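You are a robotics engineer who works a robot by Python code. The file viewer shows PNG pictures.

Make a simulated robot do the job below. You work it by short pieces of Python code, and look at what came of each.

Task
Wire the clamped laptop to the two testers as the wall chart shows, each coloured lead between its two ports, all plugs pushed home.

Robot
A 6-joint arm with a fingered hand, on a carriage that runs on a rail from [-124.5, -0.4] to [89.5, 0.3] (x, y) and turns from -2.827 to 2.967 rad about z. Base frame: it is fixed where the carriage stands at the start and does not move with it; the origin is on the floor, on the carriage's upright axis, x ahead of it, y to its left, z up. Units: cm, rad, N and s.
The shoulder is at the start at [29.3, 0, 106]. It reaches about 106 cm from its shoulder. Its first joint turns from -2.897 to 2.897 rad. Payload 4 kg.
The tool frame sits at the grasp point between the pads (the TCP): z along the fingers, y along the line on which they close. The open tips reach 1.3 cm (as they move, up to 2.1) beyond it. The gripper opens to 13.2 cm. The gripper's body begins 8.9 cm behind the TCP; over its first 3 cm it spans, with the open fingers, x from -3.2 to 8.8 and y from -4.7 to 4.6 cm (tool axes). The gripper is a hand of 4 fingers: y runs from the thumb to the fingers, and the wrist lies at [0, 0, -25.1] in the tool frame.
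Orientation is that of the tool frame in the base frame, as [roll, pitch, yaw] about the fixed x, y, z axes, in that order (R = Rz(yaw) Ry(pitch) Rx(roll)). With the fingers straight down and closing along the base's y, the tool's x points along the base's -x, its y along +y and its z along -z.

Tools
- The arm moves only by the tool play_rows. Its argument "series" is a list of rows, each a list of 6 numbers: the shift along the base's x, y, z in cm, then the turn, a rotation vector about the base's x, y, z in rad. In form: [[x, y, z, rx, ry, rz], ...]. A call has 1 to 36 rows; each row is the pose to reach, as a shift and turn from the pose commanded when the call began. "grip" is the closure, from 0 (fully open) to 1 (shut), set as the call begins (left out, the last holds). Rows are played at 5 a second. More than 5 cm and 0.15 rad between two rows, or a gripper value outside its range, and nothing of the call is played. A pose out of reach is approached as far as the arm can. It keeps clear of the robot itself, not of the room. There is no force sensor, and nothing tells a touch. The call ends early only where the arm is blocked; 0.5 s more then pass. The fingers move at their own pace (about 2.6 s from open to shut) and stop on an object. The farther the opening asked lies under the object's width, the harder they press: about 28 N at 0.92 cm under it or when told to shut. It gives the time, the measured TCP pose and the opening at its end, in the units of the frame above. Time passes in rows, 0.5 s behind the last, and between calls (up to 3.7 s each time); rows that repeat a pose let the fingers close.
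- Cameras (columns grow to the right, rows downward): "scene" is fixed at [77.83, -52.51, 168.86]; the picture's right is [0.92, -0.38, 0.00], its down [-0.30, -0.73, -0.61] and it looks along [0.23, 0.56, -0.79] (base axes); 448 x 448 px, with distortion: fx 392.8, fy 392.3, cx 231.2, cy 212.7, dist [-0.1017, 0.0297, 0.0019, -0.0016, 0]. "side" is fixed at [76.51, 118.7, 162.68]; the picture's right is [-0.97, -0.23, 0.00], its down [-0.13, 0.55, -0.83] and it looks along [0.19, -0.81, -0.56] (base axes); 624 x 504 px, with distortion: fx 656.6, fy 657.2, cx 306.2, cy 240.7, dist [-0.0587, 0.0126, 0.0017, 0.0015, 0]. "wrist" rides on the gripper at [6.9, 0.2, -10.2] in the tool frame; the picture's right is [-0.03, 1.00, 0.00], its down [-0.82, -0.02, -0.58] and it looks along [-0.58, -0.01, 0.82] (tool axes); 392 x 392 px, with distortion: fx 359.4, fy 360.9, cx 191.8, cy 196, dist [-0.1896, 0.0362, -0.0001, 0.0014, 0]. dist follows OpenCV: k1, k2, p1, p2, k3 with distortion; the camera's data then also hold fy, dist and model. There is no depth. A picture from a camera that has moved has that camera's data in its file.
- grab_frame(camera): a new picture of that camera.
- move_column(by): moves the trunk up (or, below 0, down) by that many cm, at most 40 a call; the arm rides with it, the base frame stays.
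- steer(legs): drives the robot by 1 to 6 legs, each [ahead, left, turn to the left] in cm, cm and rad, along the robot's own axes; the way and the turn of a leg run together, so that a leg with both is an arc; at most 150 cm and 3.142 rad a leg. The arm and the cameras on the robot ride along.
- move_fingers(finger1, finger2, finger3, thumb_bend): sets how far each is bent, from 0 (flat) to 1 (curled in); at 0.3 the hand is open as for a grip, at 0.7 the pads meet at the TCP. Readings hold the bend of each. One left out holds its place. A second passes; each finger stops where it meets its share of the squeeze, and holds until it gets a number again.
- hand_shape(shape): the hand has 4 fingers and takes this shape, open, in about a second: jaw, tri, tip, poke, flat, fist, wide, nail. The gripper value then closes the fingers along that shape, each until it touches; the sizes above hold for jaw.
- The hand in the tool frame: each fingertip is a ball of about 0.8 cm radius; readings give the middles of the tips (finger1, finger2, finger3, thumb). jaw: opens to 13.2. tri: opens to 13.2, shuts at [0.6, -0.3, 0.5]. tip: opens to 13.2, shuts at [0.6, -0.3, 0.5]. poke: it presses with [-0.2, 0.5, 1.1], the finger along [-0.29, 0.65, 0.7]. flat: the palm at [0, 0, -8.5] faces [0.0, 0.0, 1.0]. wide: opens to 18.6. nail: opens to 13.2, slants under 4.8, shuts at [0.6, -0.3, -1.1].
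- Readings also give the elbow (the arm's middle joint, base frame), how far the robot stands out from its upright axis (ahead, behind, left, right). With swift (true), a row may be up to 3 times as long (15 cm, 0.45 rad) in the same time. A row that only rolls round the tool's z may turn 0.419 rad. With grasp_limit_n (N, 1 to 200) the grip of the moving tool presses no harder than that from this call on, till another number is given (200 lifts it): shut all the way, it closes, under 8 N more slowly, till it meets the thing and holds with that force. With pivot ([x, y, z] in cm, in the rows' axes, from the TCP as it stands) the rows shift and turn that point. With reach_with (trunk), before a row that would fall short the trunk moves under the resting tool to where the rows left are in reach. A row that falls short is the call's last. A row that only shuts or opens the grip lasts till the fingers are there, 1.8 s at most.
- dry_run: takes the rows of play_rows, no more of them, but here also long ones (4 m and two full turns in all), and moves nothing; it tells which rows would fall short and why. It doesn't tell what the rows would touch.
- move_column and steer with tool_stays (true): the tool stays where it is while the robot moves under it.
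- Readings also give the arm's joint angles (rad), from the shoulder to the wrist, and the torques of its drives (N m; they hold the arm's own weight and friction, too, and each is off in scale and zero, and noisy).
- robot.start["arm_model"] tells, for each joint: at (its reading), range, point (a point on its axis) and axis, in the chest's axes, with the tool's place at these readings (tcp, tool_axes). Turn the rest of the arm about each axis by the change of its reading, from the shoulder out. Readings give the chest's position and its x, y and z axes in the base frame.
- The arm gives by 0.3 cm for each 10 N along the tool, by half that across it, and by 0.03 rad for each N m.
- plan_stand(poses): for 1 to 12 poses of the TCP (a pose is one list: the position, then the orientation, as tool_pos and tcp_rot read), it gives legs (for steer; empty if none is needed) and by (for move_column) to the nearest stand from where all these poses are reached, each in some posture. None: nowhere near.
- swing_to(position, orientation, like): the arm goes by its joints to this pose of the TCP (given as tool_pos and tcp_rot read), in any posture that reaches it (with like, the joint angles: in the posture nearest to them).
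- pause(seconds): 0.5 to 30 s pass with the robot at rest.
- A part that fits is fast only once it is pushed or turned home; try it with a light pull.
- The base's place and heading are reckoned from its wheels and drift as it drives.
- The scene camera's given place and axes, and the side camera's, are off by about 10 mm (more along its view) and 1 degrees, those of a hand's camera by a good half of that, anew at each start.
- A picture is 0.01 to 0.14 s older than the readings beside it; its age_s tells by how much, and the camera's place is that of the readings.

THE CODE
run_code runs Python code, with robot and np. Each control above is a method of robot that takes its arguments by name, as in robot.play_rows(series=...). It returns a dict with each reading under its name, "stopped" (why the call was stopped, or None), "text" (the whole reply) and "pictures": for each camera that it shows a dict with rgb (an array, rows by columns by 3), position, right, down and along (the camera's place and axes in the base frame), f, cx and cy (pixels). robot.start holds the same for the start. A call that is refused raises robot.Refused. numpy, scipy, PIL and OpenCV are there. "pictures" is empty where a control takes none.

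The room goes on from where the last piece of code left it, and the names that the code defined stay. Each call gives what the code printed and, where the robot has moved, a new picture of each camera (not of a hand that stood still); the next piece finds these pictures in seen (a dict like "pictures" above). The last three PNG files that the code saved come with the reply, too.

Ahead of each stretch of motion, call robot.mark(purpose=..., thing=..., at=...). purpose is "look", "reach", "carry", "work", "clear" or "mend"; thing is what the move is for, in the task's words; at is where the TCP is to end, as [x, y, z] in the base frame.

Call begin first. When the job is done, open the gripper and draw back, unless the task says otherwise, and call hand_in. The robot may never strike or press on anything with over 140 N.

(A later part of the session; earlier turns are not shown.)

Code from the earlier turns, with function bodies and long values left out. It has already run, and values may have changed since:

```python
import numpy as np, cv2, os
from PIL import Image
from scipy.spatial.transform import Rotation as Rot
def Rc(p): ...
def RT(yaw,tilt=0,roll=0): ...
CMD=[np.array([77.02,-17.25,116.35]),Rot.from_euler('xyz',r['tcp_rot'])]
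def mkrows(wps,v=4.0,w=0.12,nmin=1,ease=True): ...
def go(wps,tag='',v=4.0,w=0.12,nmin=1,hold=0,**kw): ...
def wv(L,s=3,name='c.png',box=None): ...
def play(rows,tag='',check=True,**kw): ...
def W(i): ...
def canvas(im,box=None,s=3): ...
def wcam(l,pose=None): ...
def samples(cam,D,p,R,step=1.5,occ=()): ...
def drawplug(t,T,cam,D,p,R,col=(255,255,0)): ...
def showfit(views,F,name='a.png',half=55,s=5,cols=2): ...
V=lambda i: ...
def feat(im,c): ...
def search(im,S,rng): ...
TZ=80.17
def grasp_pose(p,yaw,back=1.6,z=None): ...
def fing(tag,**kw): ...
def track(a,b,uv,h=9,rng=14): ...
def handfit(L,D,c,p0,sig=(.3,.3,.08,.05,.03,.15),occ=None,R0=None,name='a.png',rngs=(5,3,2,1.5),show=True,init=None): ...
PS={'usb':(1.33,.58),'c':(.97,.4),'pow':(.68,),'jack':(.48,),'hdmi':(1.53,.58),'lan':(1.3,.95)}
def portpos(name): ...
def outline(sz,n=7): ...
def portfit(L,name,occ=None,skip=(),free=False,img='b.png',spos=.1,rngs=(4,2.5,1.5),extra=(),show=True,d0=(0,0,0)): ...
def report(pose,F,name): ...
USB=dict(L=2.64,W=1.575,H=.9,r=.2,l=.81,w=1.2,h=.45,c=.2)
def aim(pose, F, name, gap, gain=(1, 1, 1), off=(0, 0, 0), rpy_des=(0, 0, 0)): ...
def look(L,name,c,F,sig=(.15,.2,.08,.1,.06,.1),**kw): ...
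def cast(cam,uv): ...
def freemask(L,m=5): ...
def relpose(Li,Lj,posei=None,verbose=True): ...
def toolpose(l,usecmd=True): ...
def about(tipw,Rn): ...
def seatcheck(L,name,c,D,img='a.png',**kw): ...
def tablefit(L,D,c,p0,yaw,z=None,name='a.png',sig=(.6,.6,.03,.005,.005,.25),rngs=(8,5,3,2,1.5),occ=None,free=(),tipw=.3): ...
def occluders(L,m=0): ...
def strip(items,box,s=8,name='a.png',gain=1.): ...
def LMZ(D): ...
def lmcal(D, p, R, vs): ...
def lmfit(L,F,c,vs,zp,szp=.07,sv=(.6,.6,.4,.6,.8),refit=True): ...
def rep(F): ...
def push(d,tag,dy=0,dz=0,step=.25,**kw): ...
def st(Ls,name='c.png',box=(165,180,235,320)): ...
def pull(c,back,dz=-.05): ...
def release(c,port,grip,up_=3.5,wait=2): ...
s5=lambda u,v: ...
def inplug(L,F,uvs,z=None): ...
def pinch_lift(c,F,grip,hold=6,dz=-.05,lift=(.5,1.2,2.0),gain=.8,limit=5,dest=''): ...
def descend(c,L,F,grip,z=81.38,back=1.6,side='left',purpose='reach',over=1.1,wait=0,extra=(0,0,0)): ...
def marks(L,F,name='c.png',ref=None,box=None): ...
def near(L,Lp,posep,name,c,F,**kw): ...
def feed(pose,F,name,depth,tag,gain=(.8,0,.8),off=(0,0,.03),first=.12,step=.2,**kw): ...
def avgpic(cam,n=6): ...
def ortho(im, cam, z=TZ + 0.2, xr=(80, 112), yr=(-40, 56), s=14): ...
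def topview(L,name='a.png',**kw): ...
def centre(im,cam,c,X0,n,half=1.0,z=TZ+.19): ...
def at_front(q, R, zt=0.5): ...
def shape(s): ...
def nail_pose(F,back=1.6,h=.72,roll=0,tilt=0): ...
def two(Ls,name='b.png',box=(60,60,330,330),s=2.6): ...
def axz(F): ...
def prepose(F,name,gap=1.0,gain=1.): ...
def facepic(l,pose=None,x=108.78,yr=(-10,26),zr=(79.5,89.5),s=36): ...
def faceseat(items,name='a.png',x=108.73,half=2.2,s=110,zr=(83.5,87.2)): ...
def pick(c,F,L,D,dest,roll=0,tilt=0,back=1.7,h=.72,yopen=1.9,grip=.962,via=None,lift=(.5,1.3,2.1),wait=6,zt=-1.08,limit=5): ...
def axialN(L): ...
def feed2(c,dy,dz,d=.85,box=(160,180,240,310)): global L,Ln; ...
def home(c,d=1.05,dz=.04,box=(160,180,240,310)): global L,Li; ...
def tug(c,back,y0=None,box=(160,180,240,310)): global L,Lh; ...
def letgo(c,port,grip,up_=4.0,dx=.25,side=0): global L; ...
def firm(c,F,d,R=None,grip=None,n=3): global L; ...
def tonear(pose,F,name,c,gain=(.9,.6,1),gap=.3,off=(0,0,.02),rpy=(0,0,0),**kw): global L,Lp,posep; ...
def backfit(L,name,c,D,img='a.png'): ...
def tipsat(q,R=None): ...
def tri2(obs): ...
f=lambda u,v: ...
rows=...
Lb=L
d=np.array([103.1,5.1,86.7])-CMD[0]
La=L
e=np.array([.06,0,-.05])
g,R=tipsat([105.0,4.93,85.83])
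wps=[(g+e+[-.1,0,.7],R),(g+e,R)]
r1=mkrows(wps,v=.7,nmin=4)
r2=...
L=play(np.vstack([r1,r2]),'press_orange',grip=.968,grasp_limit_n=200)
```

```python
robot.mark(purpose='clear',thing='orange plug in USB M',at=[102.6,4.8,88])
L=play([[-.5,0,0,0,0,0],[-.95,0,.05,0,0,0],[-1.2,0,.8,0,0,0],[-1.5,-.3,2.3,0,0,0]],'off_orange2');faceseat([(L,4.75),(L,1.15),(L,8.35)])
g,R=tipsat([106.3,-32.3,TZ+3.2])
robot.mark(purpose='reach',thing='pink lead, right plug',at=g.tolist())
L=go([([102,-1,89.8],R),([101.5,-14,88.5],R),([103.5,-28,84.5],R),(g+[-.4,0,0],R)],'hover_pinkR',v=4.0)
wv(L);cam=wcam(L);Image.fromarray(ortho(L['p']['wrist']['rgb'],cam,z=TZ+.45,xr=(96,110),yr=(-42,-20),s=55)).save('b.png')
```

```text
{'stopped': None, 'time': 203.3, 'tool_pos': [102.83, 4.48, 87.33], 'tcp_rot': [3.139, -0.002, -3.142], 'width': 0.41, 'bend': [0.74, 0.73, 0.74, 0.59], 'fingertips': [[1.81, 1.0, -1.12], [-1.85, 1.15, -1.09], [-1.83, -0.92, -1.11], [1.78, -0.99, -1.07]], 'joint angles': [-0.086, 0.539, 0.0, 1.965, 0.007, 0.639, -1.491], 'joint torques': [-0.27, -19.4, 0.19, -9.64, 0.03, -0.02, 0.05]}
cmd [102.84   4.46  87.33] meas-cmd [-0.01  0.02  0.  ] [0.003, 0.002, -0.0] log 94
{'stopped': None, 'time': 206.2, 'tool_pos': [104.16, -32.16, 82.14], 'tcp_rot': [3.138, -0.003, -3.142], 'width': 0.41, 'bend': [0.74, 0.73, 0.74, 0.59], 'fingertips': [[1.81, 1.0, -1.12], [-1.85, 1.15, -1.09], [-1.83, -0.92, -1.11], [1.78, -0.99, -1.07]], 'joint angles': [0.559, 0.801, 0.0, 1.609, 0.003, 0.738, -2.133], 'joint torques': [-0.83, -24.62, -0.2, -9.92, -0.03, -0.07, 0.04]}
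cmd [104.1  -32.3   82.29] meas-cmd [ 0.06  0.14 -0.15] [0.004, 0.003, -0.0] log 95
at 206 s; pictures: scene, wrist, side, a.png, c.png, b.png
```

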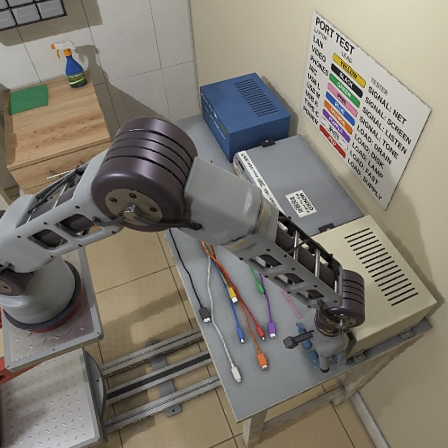

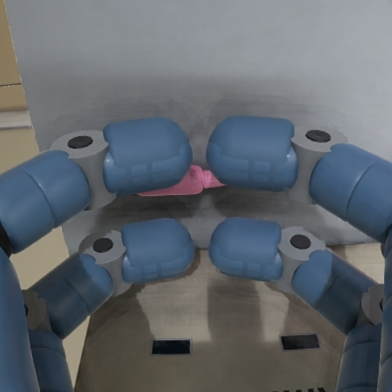

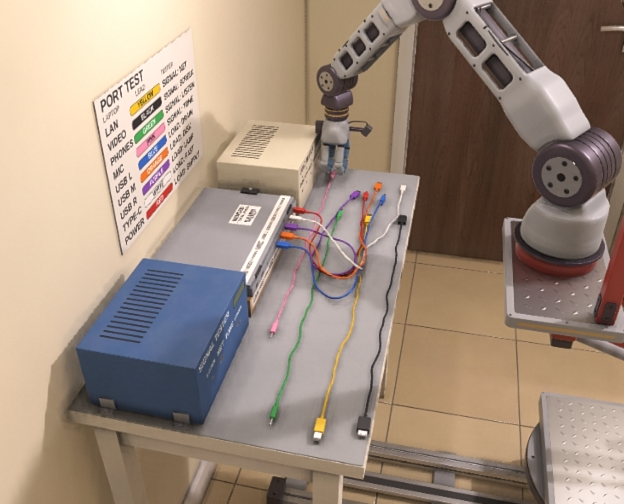

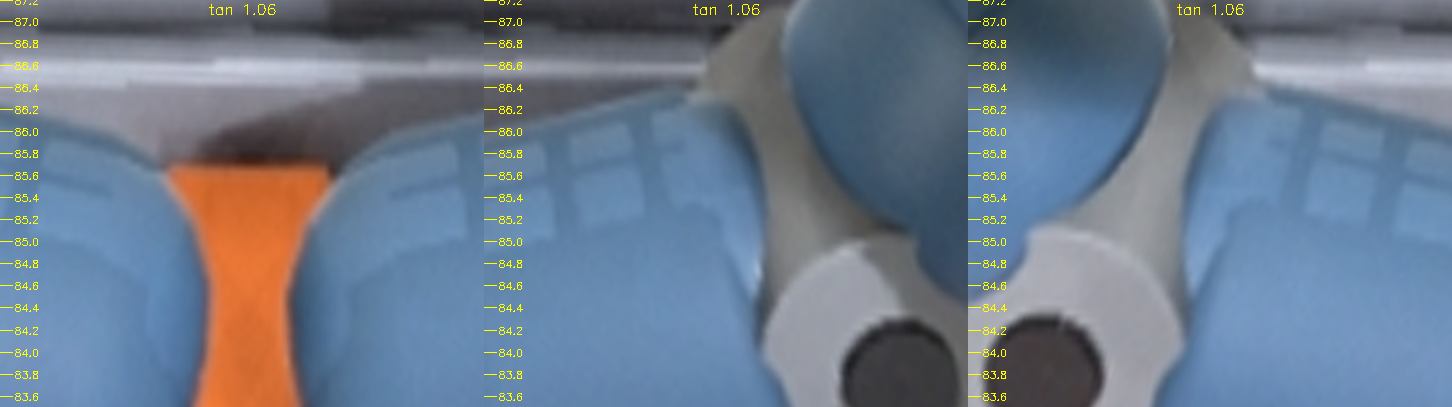

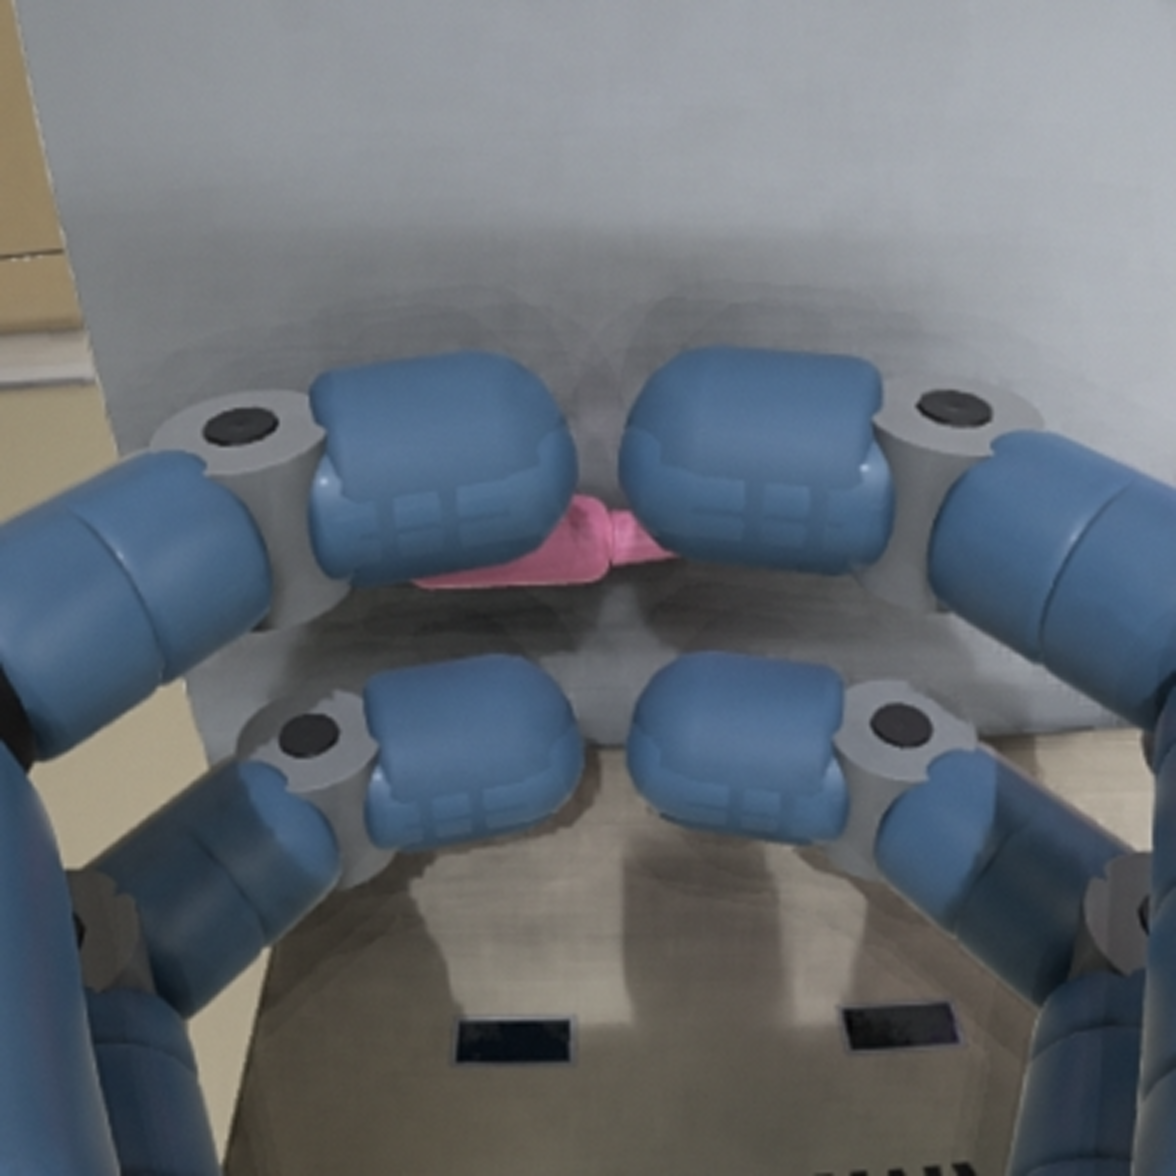

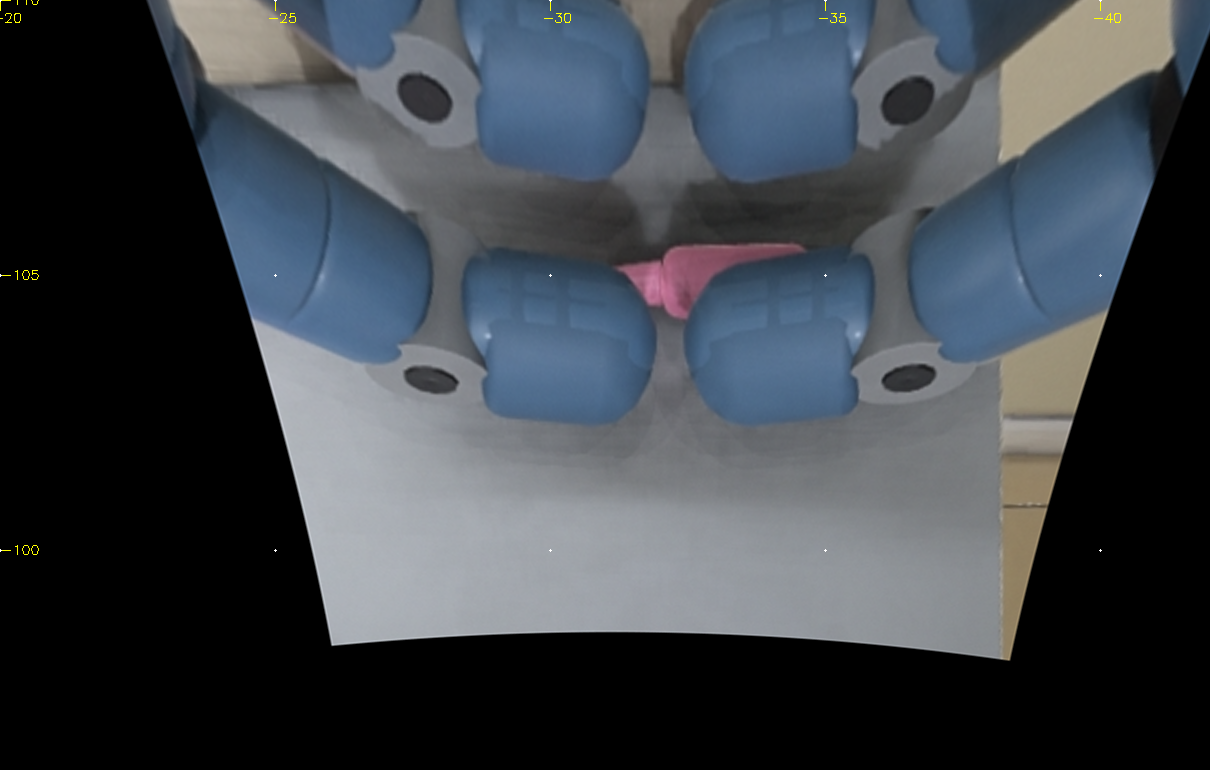

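```python
wps=[tipsat([106.5,-32.2,TZ+1.9]),tipsat([106.5,-32.2,TZ+.9])]
r1=mkrows(wps,v=.9,nmin=3)
rel=lambda p,R:np.r_[p-CMD[0],(R*CMD[1].inv()).as_rotvec()]
r2=[rel(*tipsat([x,y,TZ+.88],RT(a))) for x,y,a in[(106,-32.2,.02),(105.2,-32.2,.07),(104.3,-32.2,.14),(103.4,-32.2,.2),(102.7,-32.2,.24)]]
L=play(np.vstack([r1,r2]),'slide_pinkR')
Fp=dict(p=np.array([101.9,-34.6,TZ+.46]),yaw=-1.35);g,R=nail_pose(Fp,back=1.6,h=1.1)
L=go([tipsat([102.9,-32.3,TZ+2.4],RT(.1)),(g+[-.3,0,2.6],RT(-.6)),(g+[-.2,0,2.3],R)],'hover_pinkR2',v=2.5,w=.14,grip=.87)
wv(L);Image.fromarray(ortho(L['p']['wrist']['rgb'],wcam(L),z=TZ+.45,xr=(94,110),yr=(-42,-20),s=55)).save('b.png')
```

```text
{'stopped': None, 'time': 208.7, 'tool_pos': [101.0, -32.63, 80.0], 'tcp_rot': [3.139, 0.004, -2.902], 'width': 0.4, 'bend': [0.74, 0.74, 0.74, 0.59], 'fingertips': [[1.81, 1.0, -1.12], [-1.84, 1.05, -1.0], [-1.83, -0.92, -1.11], [1.78, -0.99, -1.07]], 'joint angles': [0.593, 0.792, 0.0, 1.709, 0.007, 0.641, -2.409], 'joint torques': [-0.47, -23.82, -0.25, -8.83, -0.05, -0.03, 0.06]}
cmd [100.952 -32.628  79.97 ] meas-cmd [ 0.048 -0.002  0.03 ] [0.003, -0.003, -0.0] log 96
{'stopped': None, 'time': 211.8, 'tool_pos': [100.98, -31.23, 82.54], 'tcp_rot': [3.136, 0.006, 1.796], 'width': 1.63, 'bend': [0.71, 0.71, 0.71, 0.55], 'fingertips': [[1.79, 1.53, -1.1], [-1.8, 1.68, -1.02], [-1.75, -1.62, -1.1], [1.77, -1.54, -1.09]], 'joint angles': [0.572, 0.733, 0.0, 1.744, 0.002, 0.658, -0.798], 'joint torques': [-0.53, -21.95, -0.29, -9.56, 0.0, -0.14, 0.06]}
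cmd [100.955 -31.283  82.49 ] meas-cmd [0.025 0.053 0.05 ] [-0.005, -0.007, 0.004] log 97
at 212 s; pictures: scene, wrist, side, c.png, b.png
```

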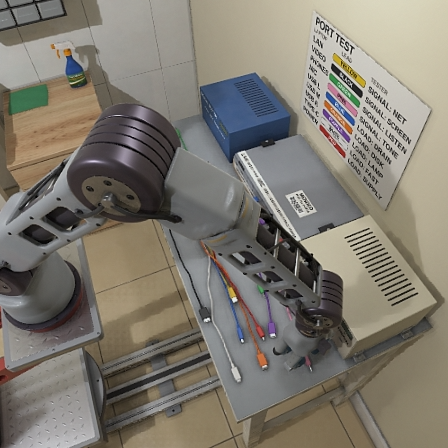

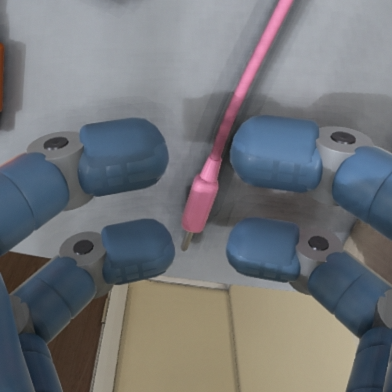

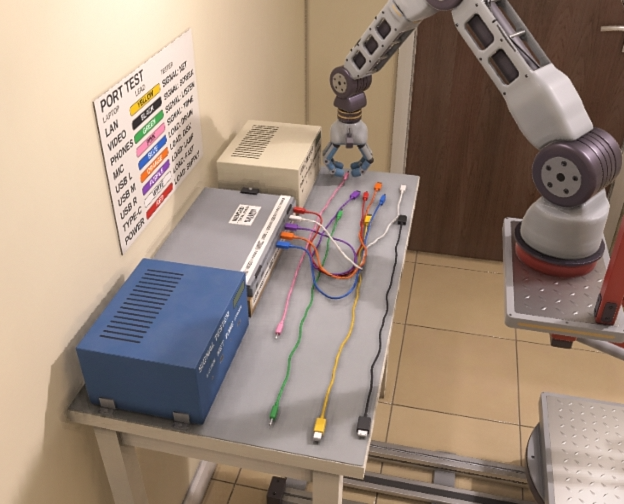

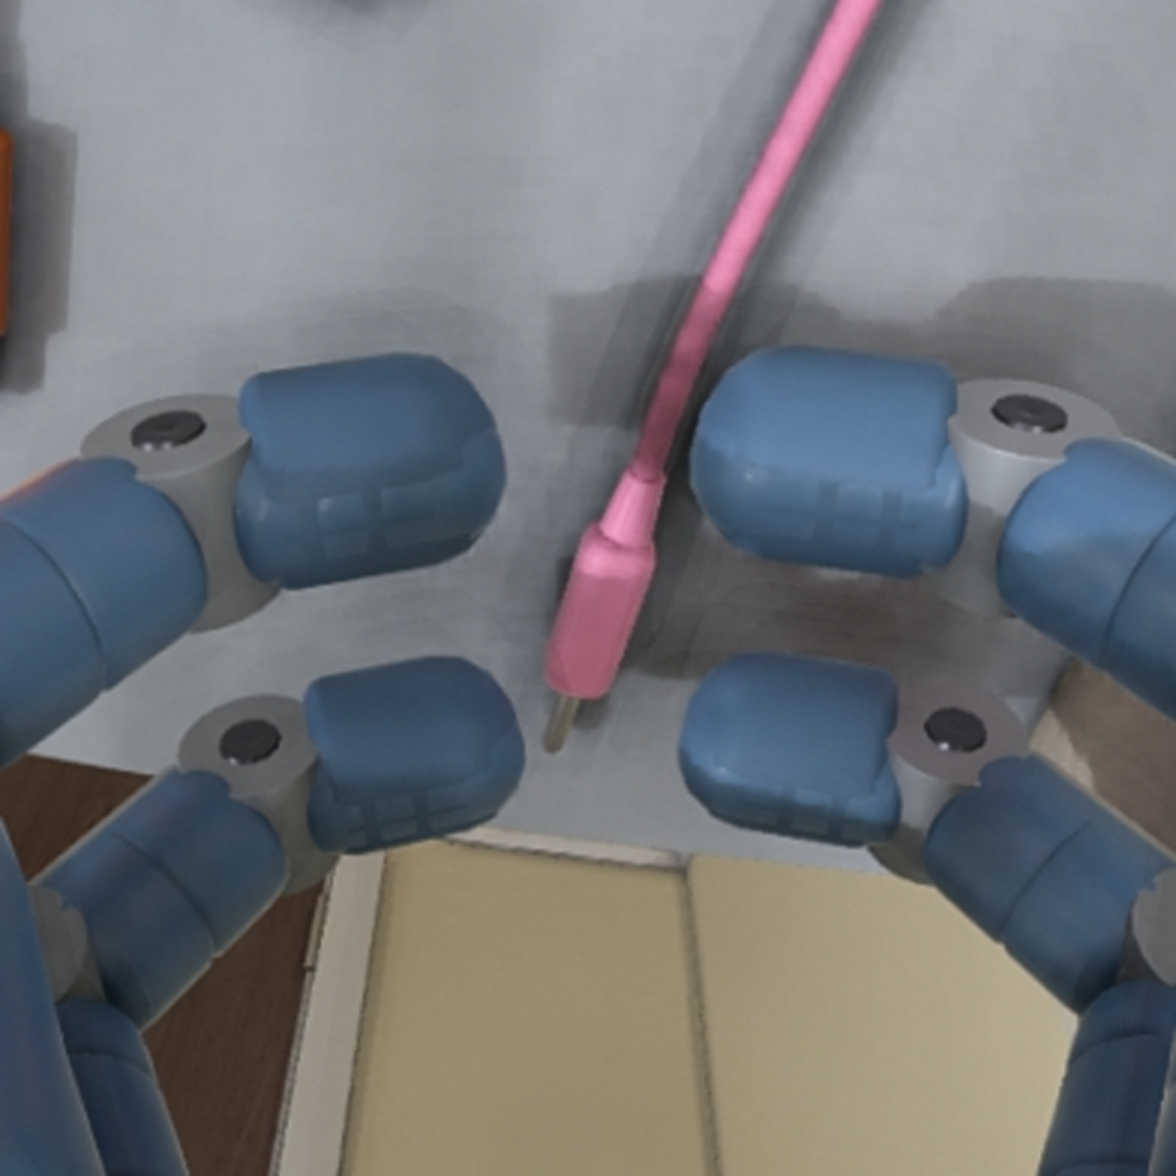

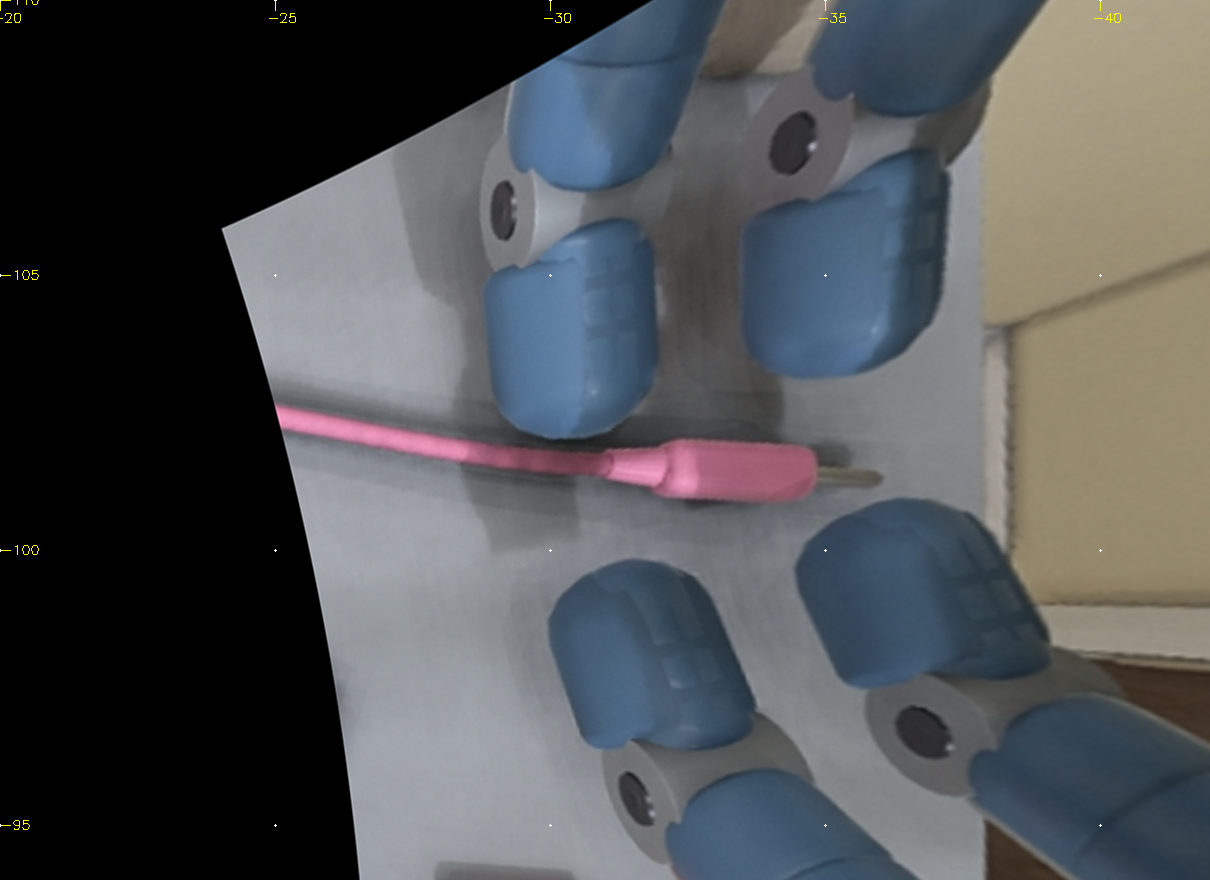

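```python
JACK=dict(L=2.64,W=1.0,H=1.0,r=.3,l=1.3,w=.35,c=.15,round=1)
for sr in (.005,.4):
    Fp=tablefit(L,JACK,'pink',[101.38,-34.7],-1.62,name='b.png',free=('L','W','r','l','w'),sig=(.6,.6,.05,sr,.01,.25))
Image.fromarray(np.hstack([canvas(W(97)['rgb'],(170,140,235,260),9)[0],canvas(W(57)['rgb'],(95,215,175,335),9)[0]])).save('a.png');topview(L,'c.png',s=15)
```

```text
{'L': 2.682, 'W': 1.029, 'H': 1.0, 'r': 0.357, 'l': 1.333, 'w': 0.331, 'c': 0.15, 'round': 1.0} p [101.359 -34.551  80.68 ] rpy [-0.    -0.    -1.627] sd [0.085 0.026 0.05  0.005 0.01  0.015] rms 0.09
{'L': 2.686, 'W': 1.022, 'H': 1.0, 'r': 0.351, 'l': 1.335, 'w': 0.333, 'c': 0.15, 'round': 1.0} p [101.358 -34.549  80.68 ] rpy [-0.015 -0.    -1.627] sd [0.082 0.03  0.05  0.148 0.01  0.017] rms 0.09
at 212 s; pictures: b.png, a.png, c.png
```

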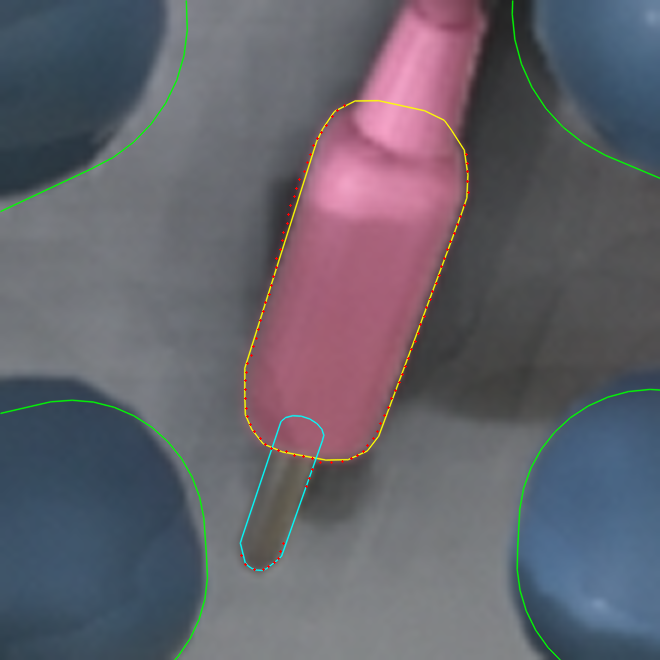

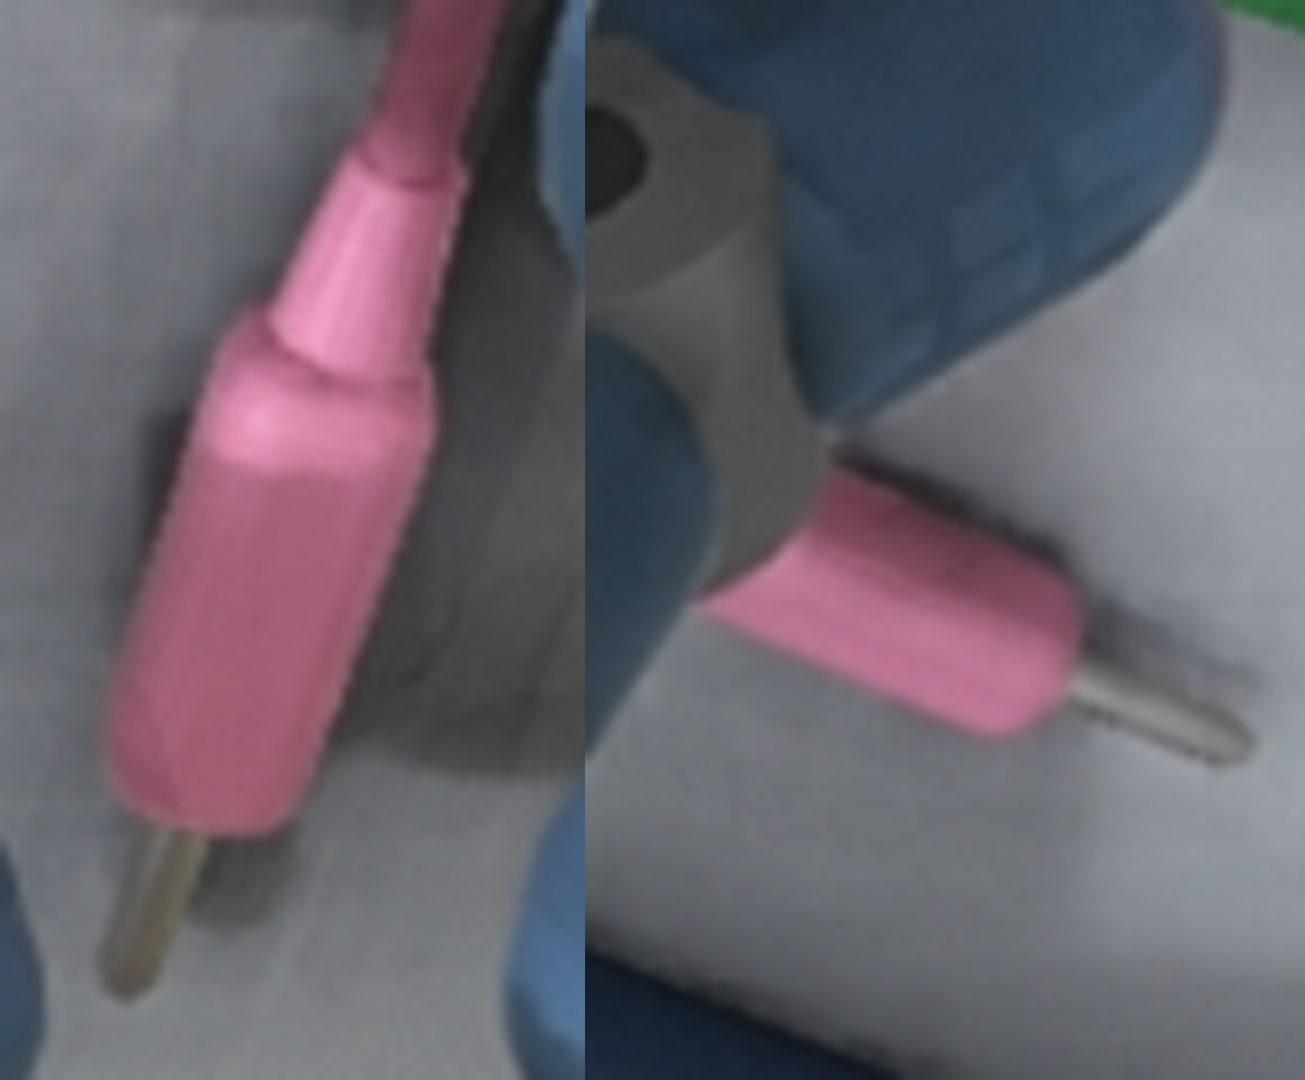

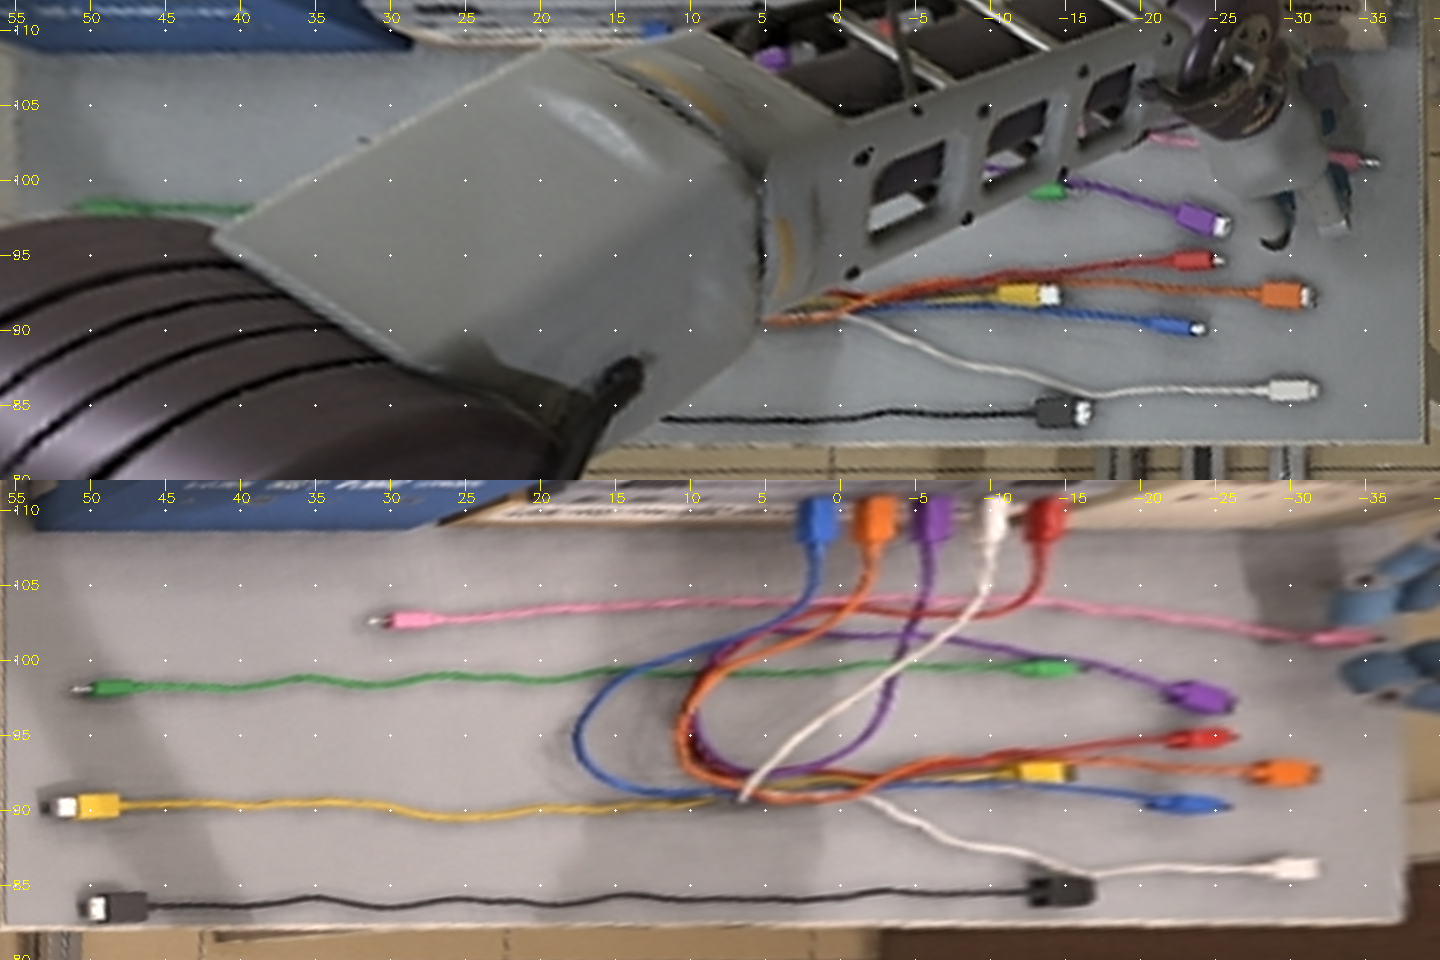

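```python
JACK=dict(L=2.66,W=1.01,H=1.01,r=.35,l=1.35,w=.34,c=.15,round=1,lm=np.array([-3.62,-2.69,-.056,1.37,-2.5]));PS['jack']=(.44,)
L,F=pick('pink',Fp,L,JACK,'MIC',h=.74,back=1.6,grip=.97,via=lambda g,R:[(g+[0,0,1.2],R)],lift=(.5,1.1,1.7),wait=5)
```

```text
{'stopped': None, 'time': 213.3, 'tool_pos': [101.66, -31.22, 79.85], 'tcp_rot': [3.139, 0.005, 1.516], 'width': 1.63, 'bend': [0.71, 0.71, 0.71, 0.55], 'fingertips': [[1.79, 1.53, -1.1], [-1.8, 1.68, -1.02], [-1.75, -1.62, -1.1], [1.77, -1.54, -1.09]], 'joint angles': [0.564, 0.791, 0.0, 1.719, -0.003, 0.627, -0.506], 'joint torques': [0.02, -23.85, -0.43, -9.11, 0.07, -0.12, -0.05]}
cmd [101.563 -31.227  79.8  ] meas-cmd [0.097 0.007 0.05 ] [-0.005, -0.002, 0.002] log 98
{'stopped': None, 'time': 216.4, 'tool_pos': [101.46, -31.06, 81.46], 'tcp_rot': [3.139, 0.005, 1.516], 'width': 0.31, 'bend': [0.74, 0.73, 0.73, 0.6], 'fingertips': [[1.84, 0.8, -1.12], [-1.81, 1.16, -0.98], [-1.84, -1.03, -1.05], [1.81, -0.88, -1.13]], 'joint angles': [0.564, 0.761, 0.0, 1.724, -0.003, 0.651, -0.506], 'joint torques': [0.02, -23.26, -0.37, -10.03, 0.06, 0.01, 0.02]}
cmd [101.563 -31.227  81.5  ] meas-cmd [-0.103  0.167 -0.04 ] [-0.005, -0.002, 0.002] log 99
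in hand p [-3.59   0.021 -0.714] rpy(level hand) [ 0.005 -0.006  0.002] sd [0.149 0.015 0.126 0.105 0.049 0.011] rms 0.12
axis z -0.70267442863941
at 217 s; pictures: scene, wrist, side, b.png, a.png
```

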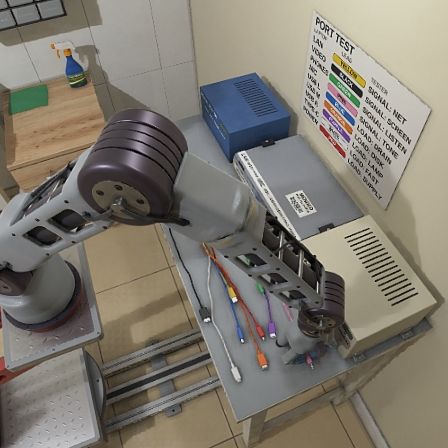

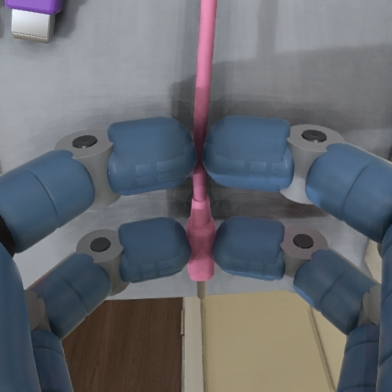

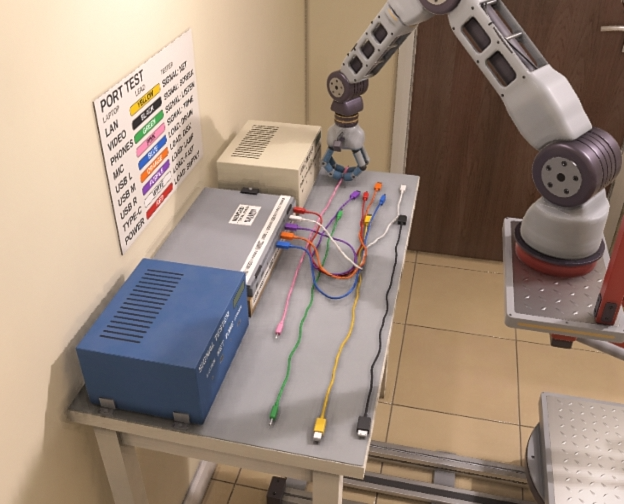

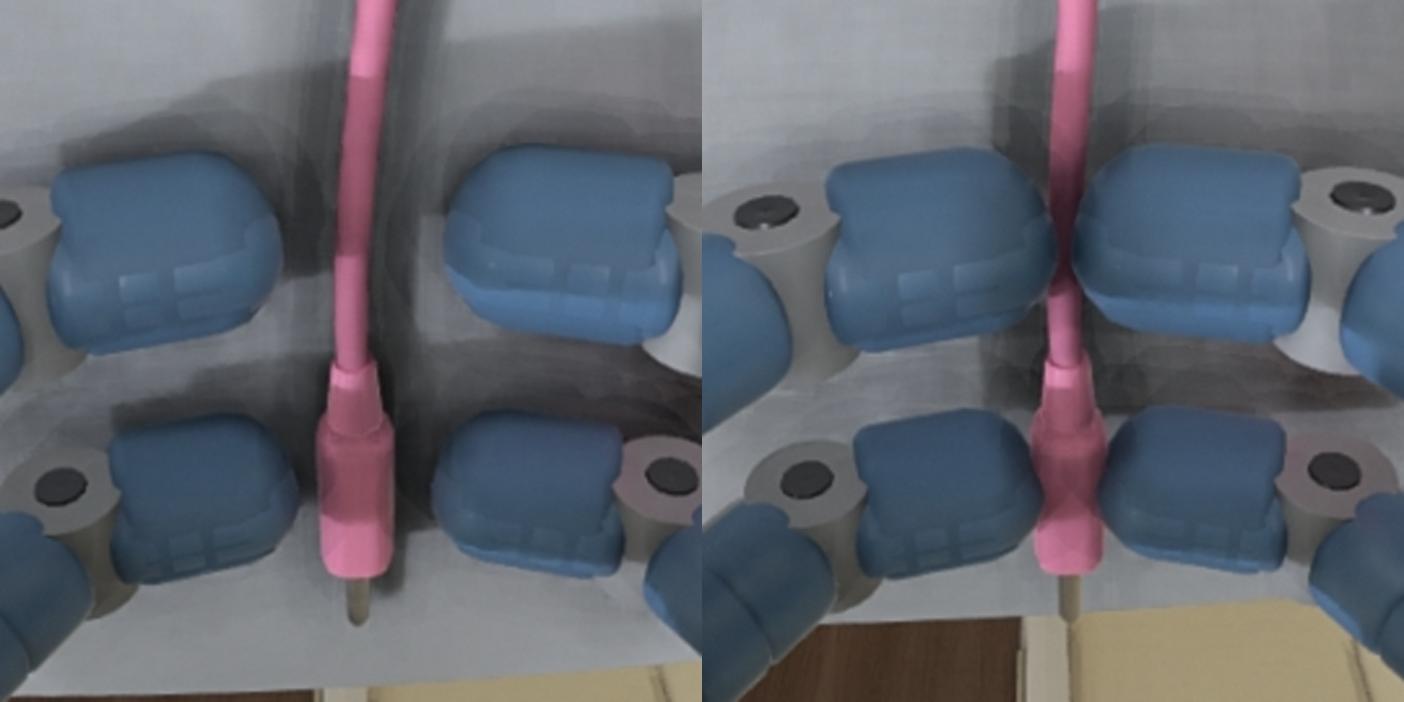

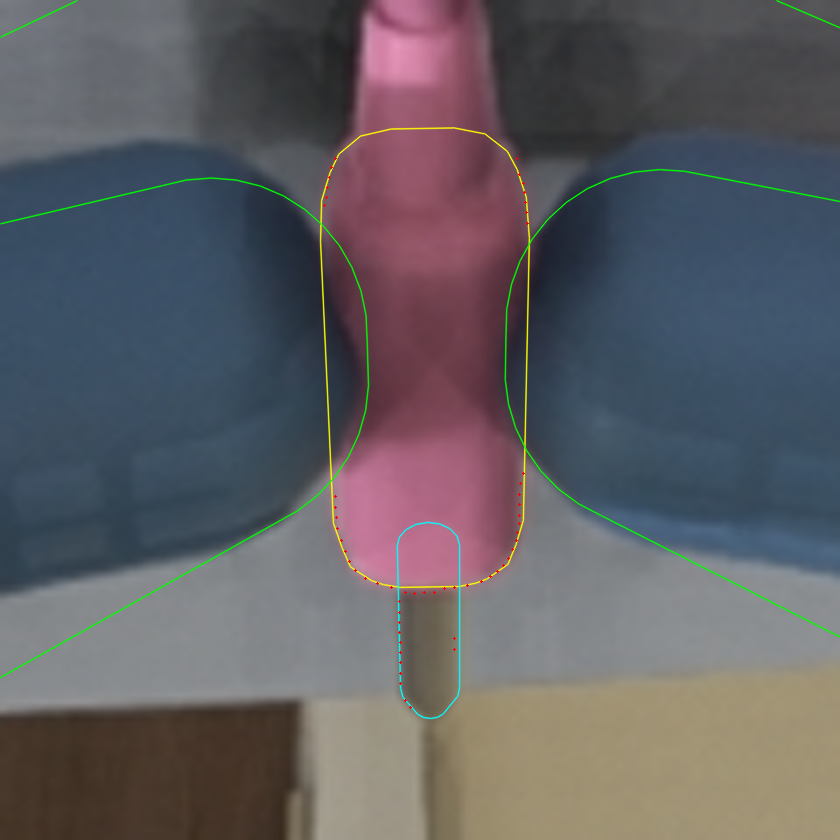

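```python
F['p']=np.array([-3.53,.02,-.77])
F=firm('pink',F,[-.8,1.2,.8],grip=1.0)
```

```text
{'stopped': None, 'time': 217.6, 'tool_pos': [100.75, -29.8, 82.16], 'tcp_rot': [3.139, 0.005, 1.516], 'width': 0.01, 'bend': [0.75, 0.74, 0.74, 0.84], 'fingertips': [[1.75, 0.63, -0.99], [-1.76, 1.06, -1.16], [-1.79, -1.05, -1.1], [1.91, -0.61, -1.04]], 'joint angles': [0.553, 0.726, 0.0, 1.768, -0.003, 0.641, -0.496], 'joint torques': [0.21, -22.88, -0.5, -9.68, 0.07, 0.08, -0.03]}
cmd [100.763 -30.027  82.3  ] meas-cmd [-0.013  0.227 -0.14 ] [-0.005, -0.002, 0.002] log 100
in hand p [-3.683 -0.01  -0.877] rpy(level hand) [ 0.008 -0.063  0.   ] sd [0.124 0.016 0.102 0.102 0.053 0.015] rms 0.15
axis z -0.7575573523115893
at 218 s; pictures: scene, wrist, side, b.png, a.png
```

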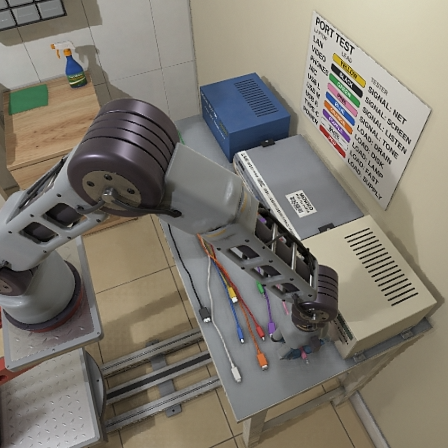

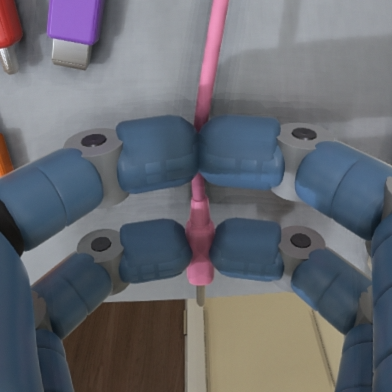

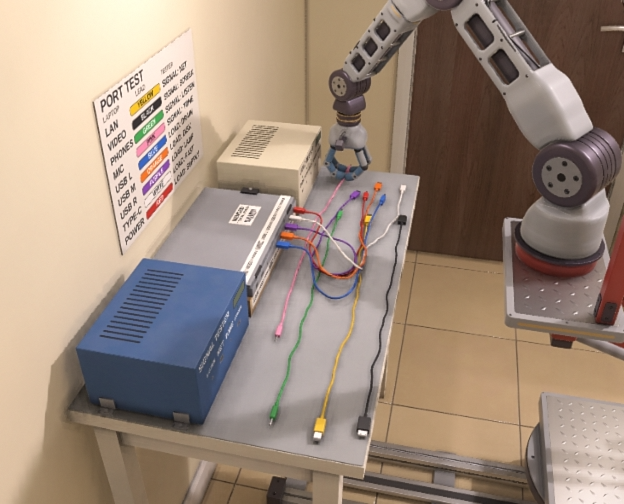

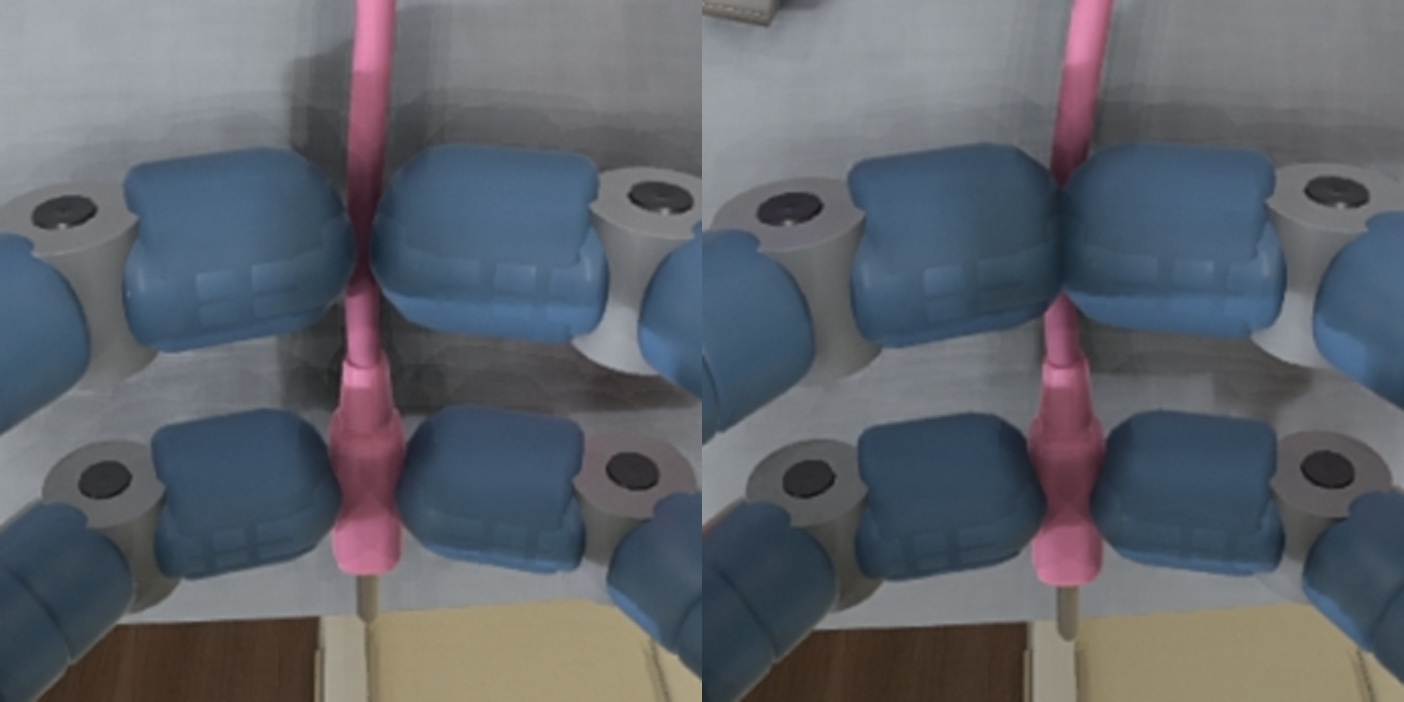

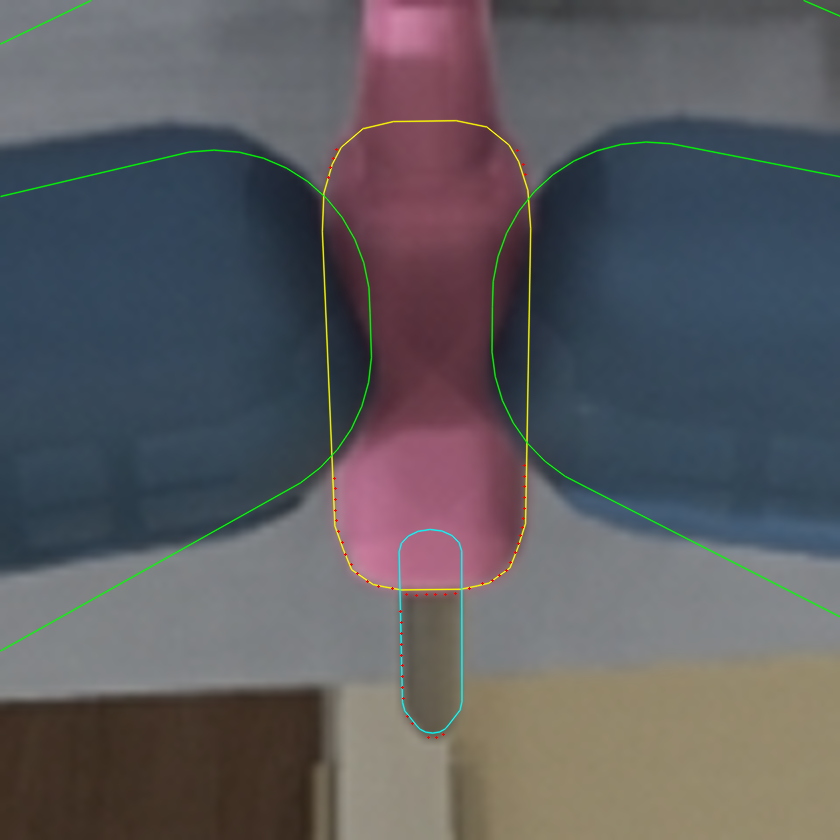

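```python
def prepose2(F,name,roll=0,gap=1.1,kp=1.,maxlean=.12):
    c0=portpos(name)[0];e=F['rpy'];R=Rot.from_euler('x',roll)*Rot.from_euler('xyz',[0,min(-e[1]*kp,maxlean),-e[2]])*RT(0);tip=F['p']+F['R'].apply([F['D']['l'],0,0])
    return c0+[-gap,0,.03]-R.apply(tip),R
g,R=prepose2(F,'MIC',roll=-.33)
robot.mark(purpose='carry',thing='pink lead, right plug to MIC',at=g.tolist())
L=go([([98,-25,87.5],RT(-1.3)),([96.5,-14,93],RT(-.6)),([98,-1,94],RT(0,0,-.08)),([100.5,9,91.5],RT(0,-.05,-.25)),(g+[-.8,.5,3.4],R)],'over_pinkR',v=3.0,w=.125)
topview(L,'b.png',s=15);wv(L)
```

```text
{'stopped': None, 'time': 222.6, 'tool_pos': [101.61, 12.33, 88.1], 'tcp_rot': [-2.815, -0.057, 3.124], 'width': 0.01, 'bend': [0.75, 0.74, 0.74, 0.84], 'fingertips': [[1.75, 0.63, -0.99], [-1.76, 1.06, -1.16], [-1.79, -1.05, -1.1], [1.91, -0.61, -1.04]], 'joint angles': [-0.379, 0.616, 0.0, 1.833, -0.358, 0.906, -0.932], 'joint torques': [0.48, -21.1, -0.21, -9.53, -0.16, 0.14, -0.07]}
cmd [101.749  12.252  88.059] meas-cmd [-0.139  0.078  0.041] [0.004, -0.003, 0.003] log 101
at 223 s; pictures: scene, wrist, side, b.png, c.png
```

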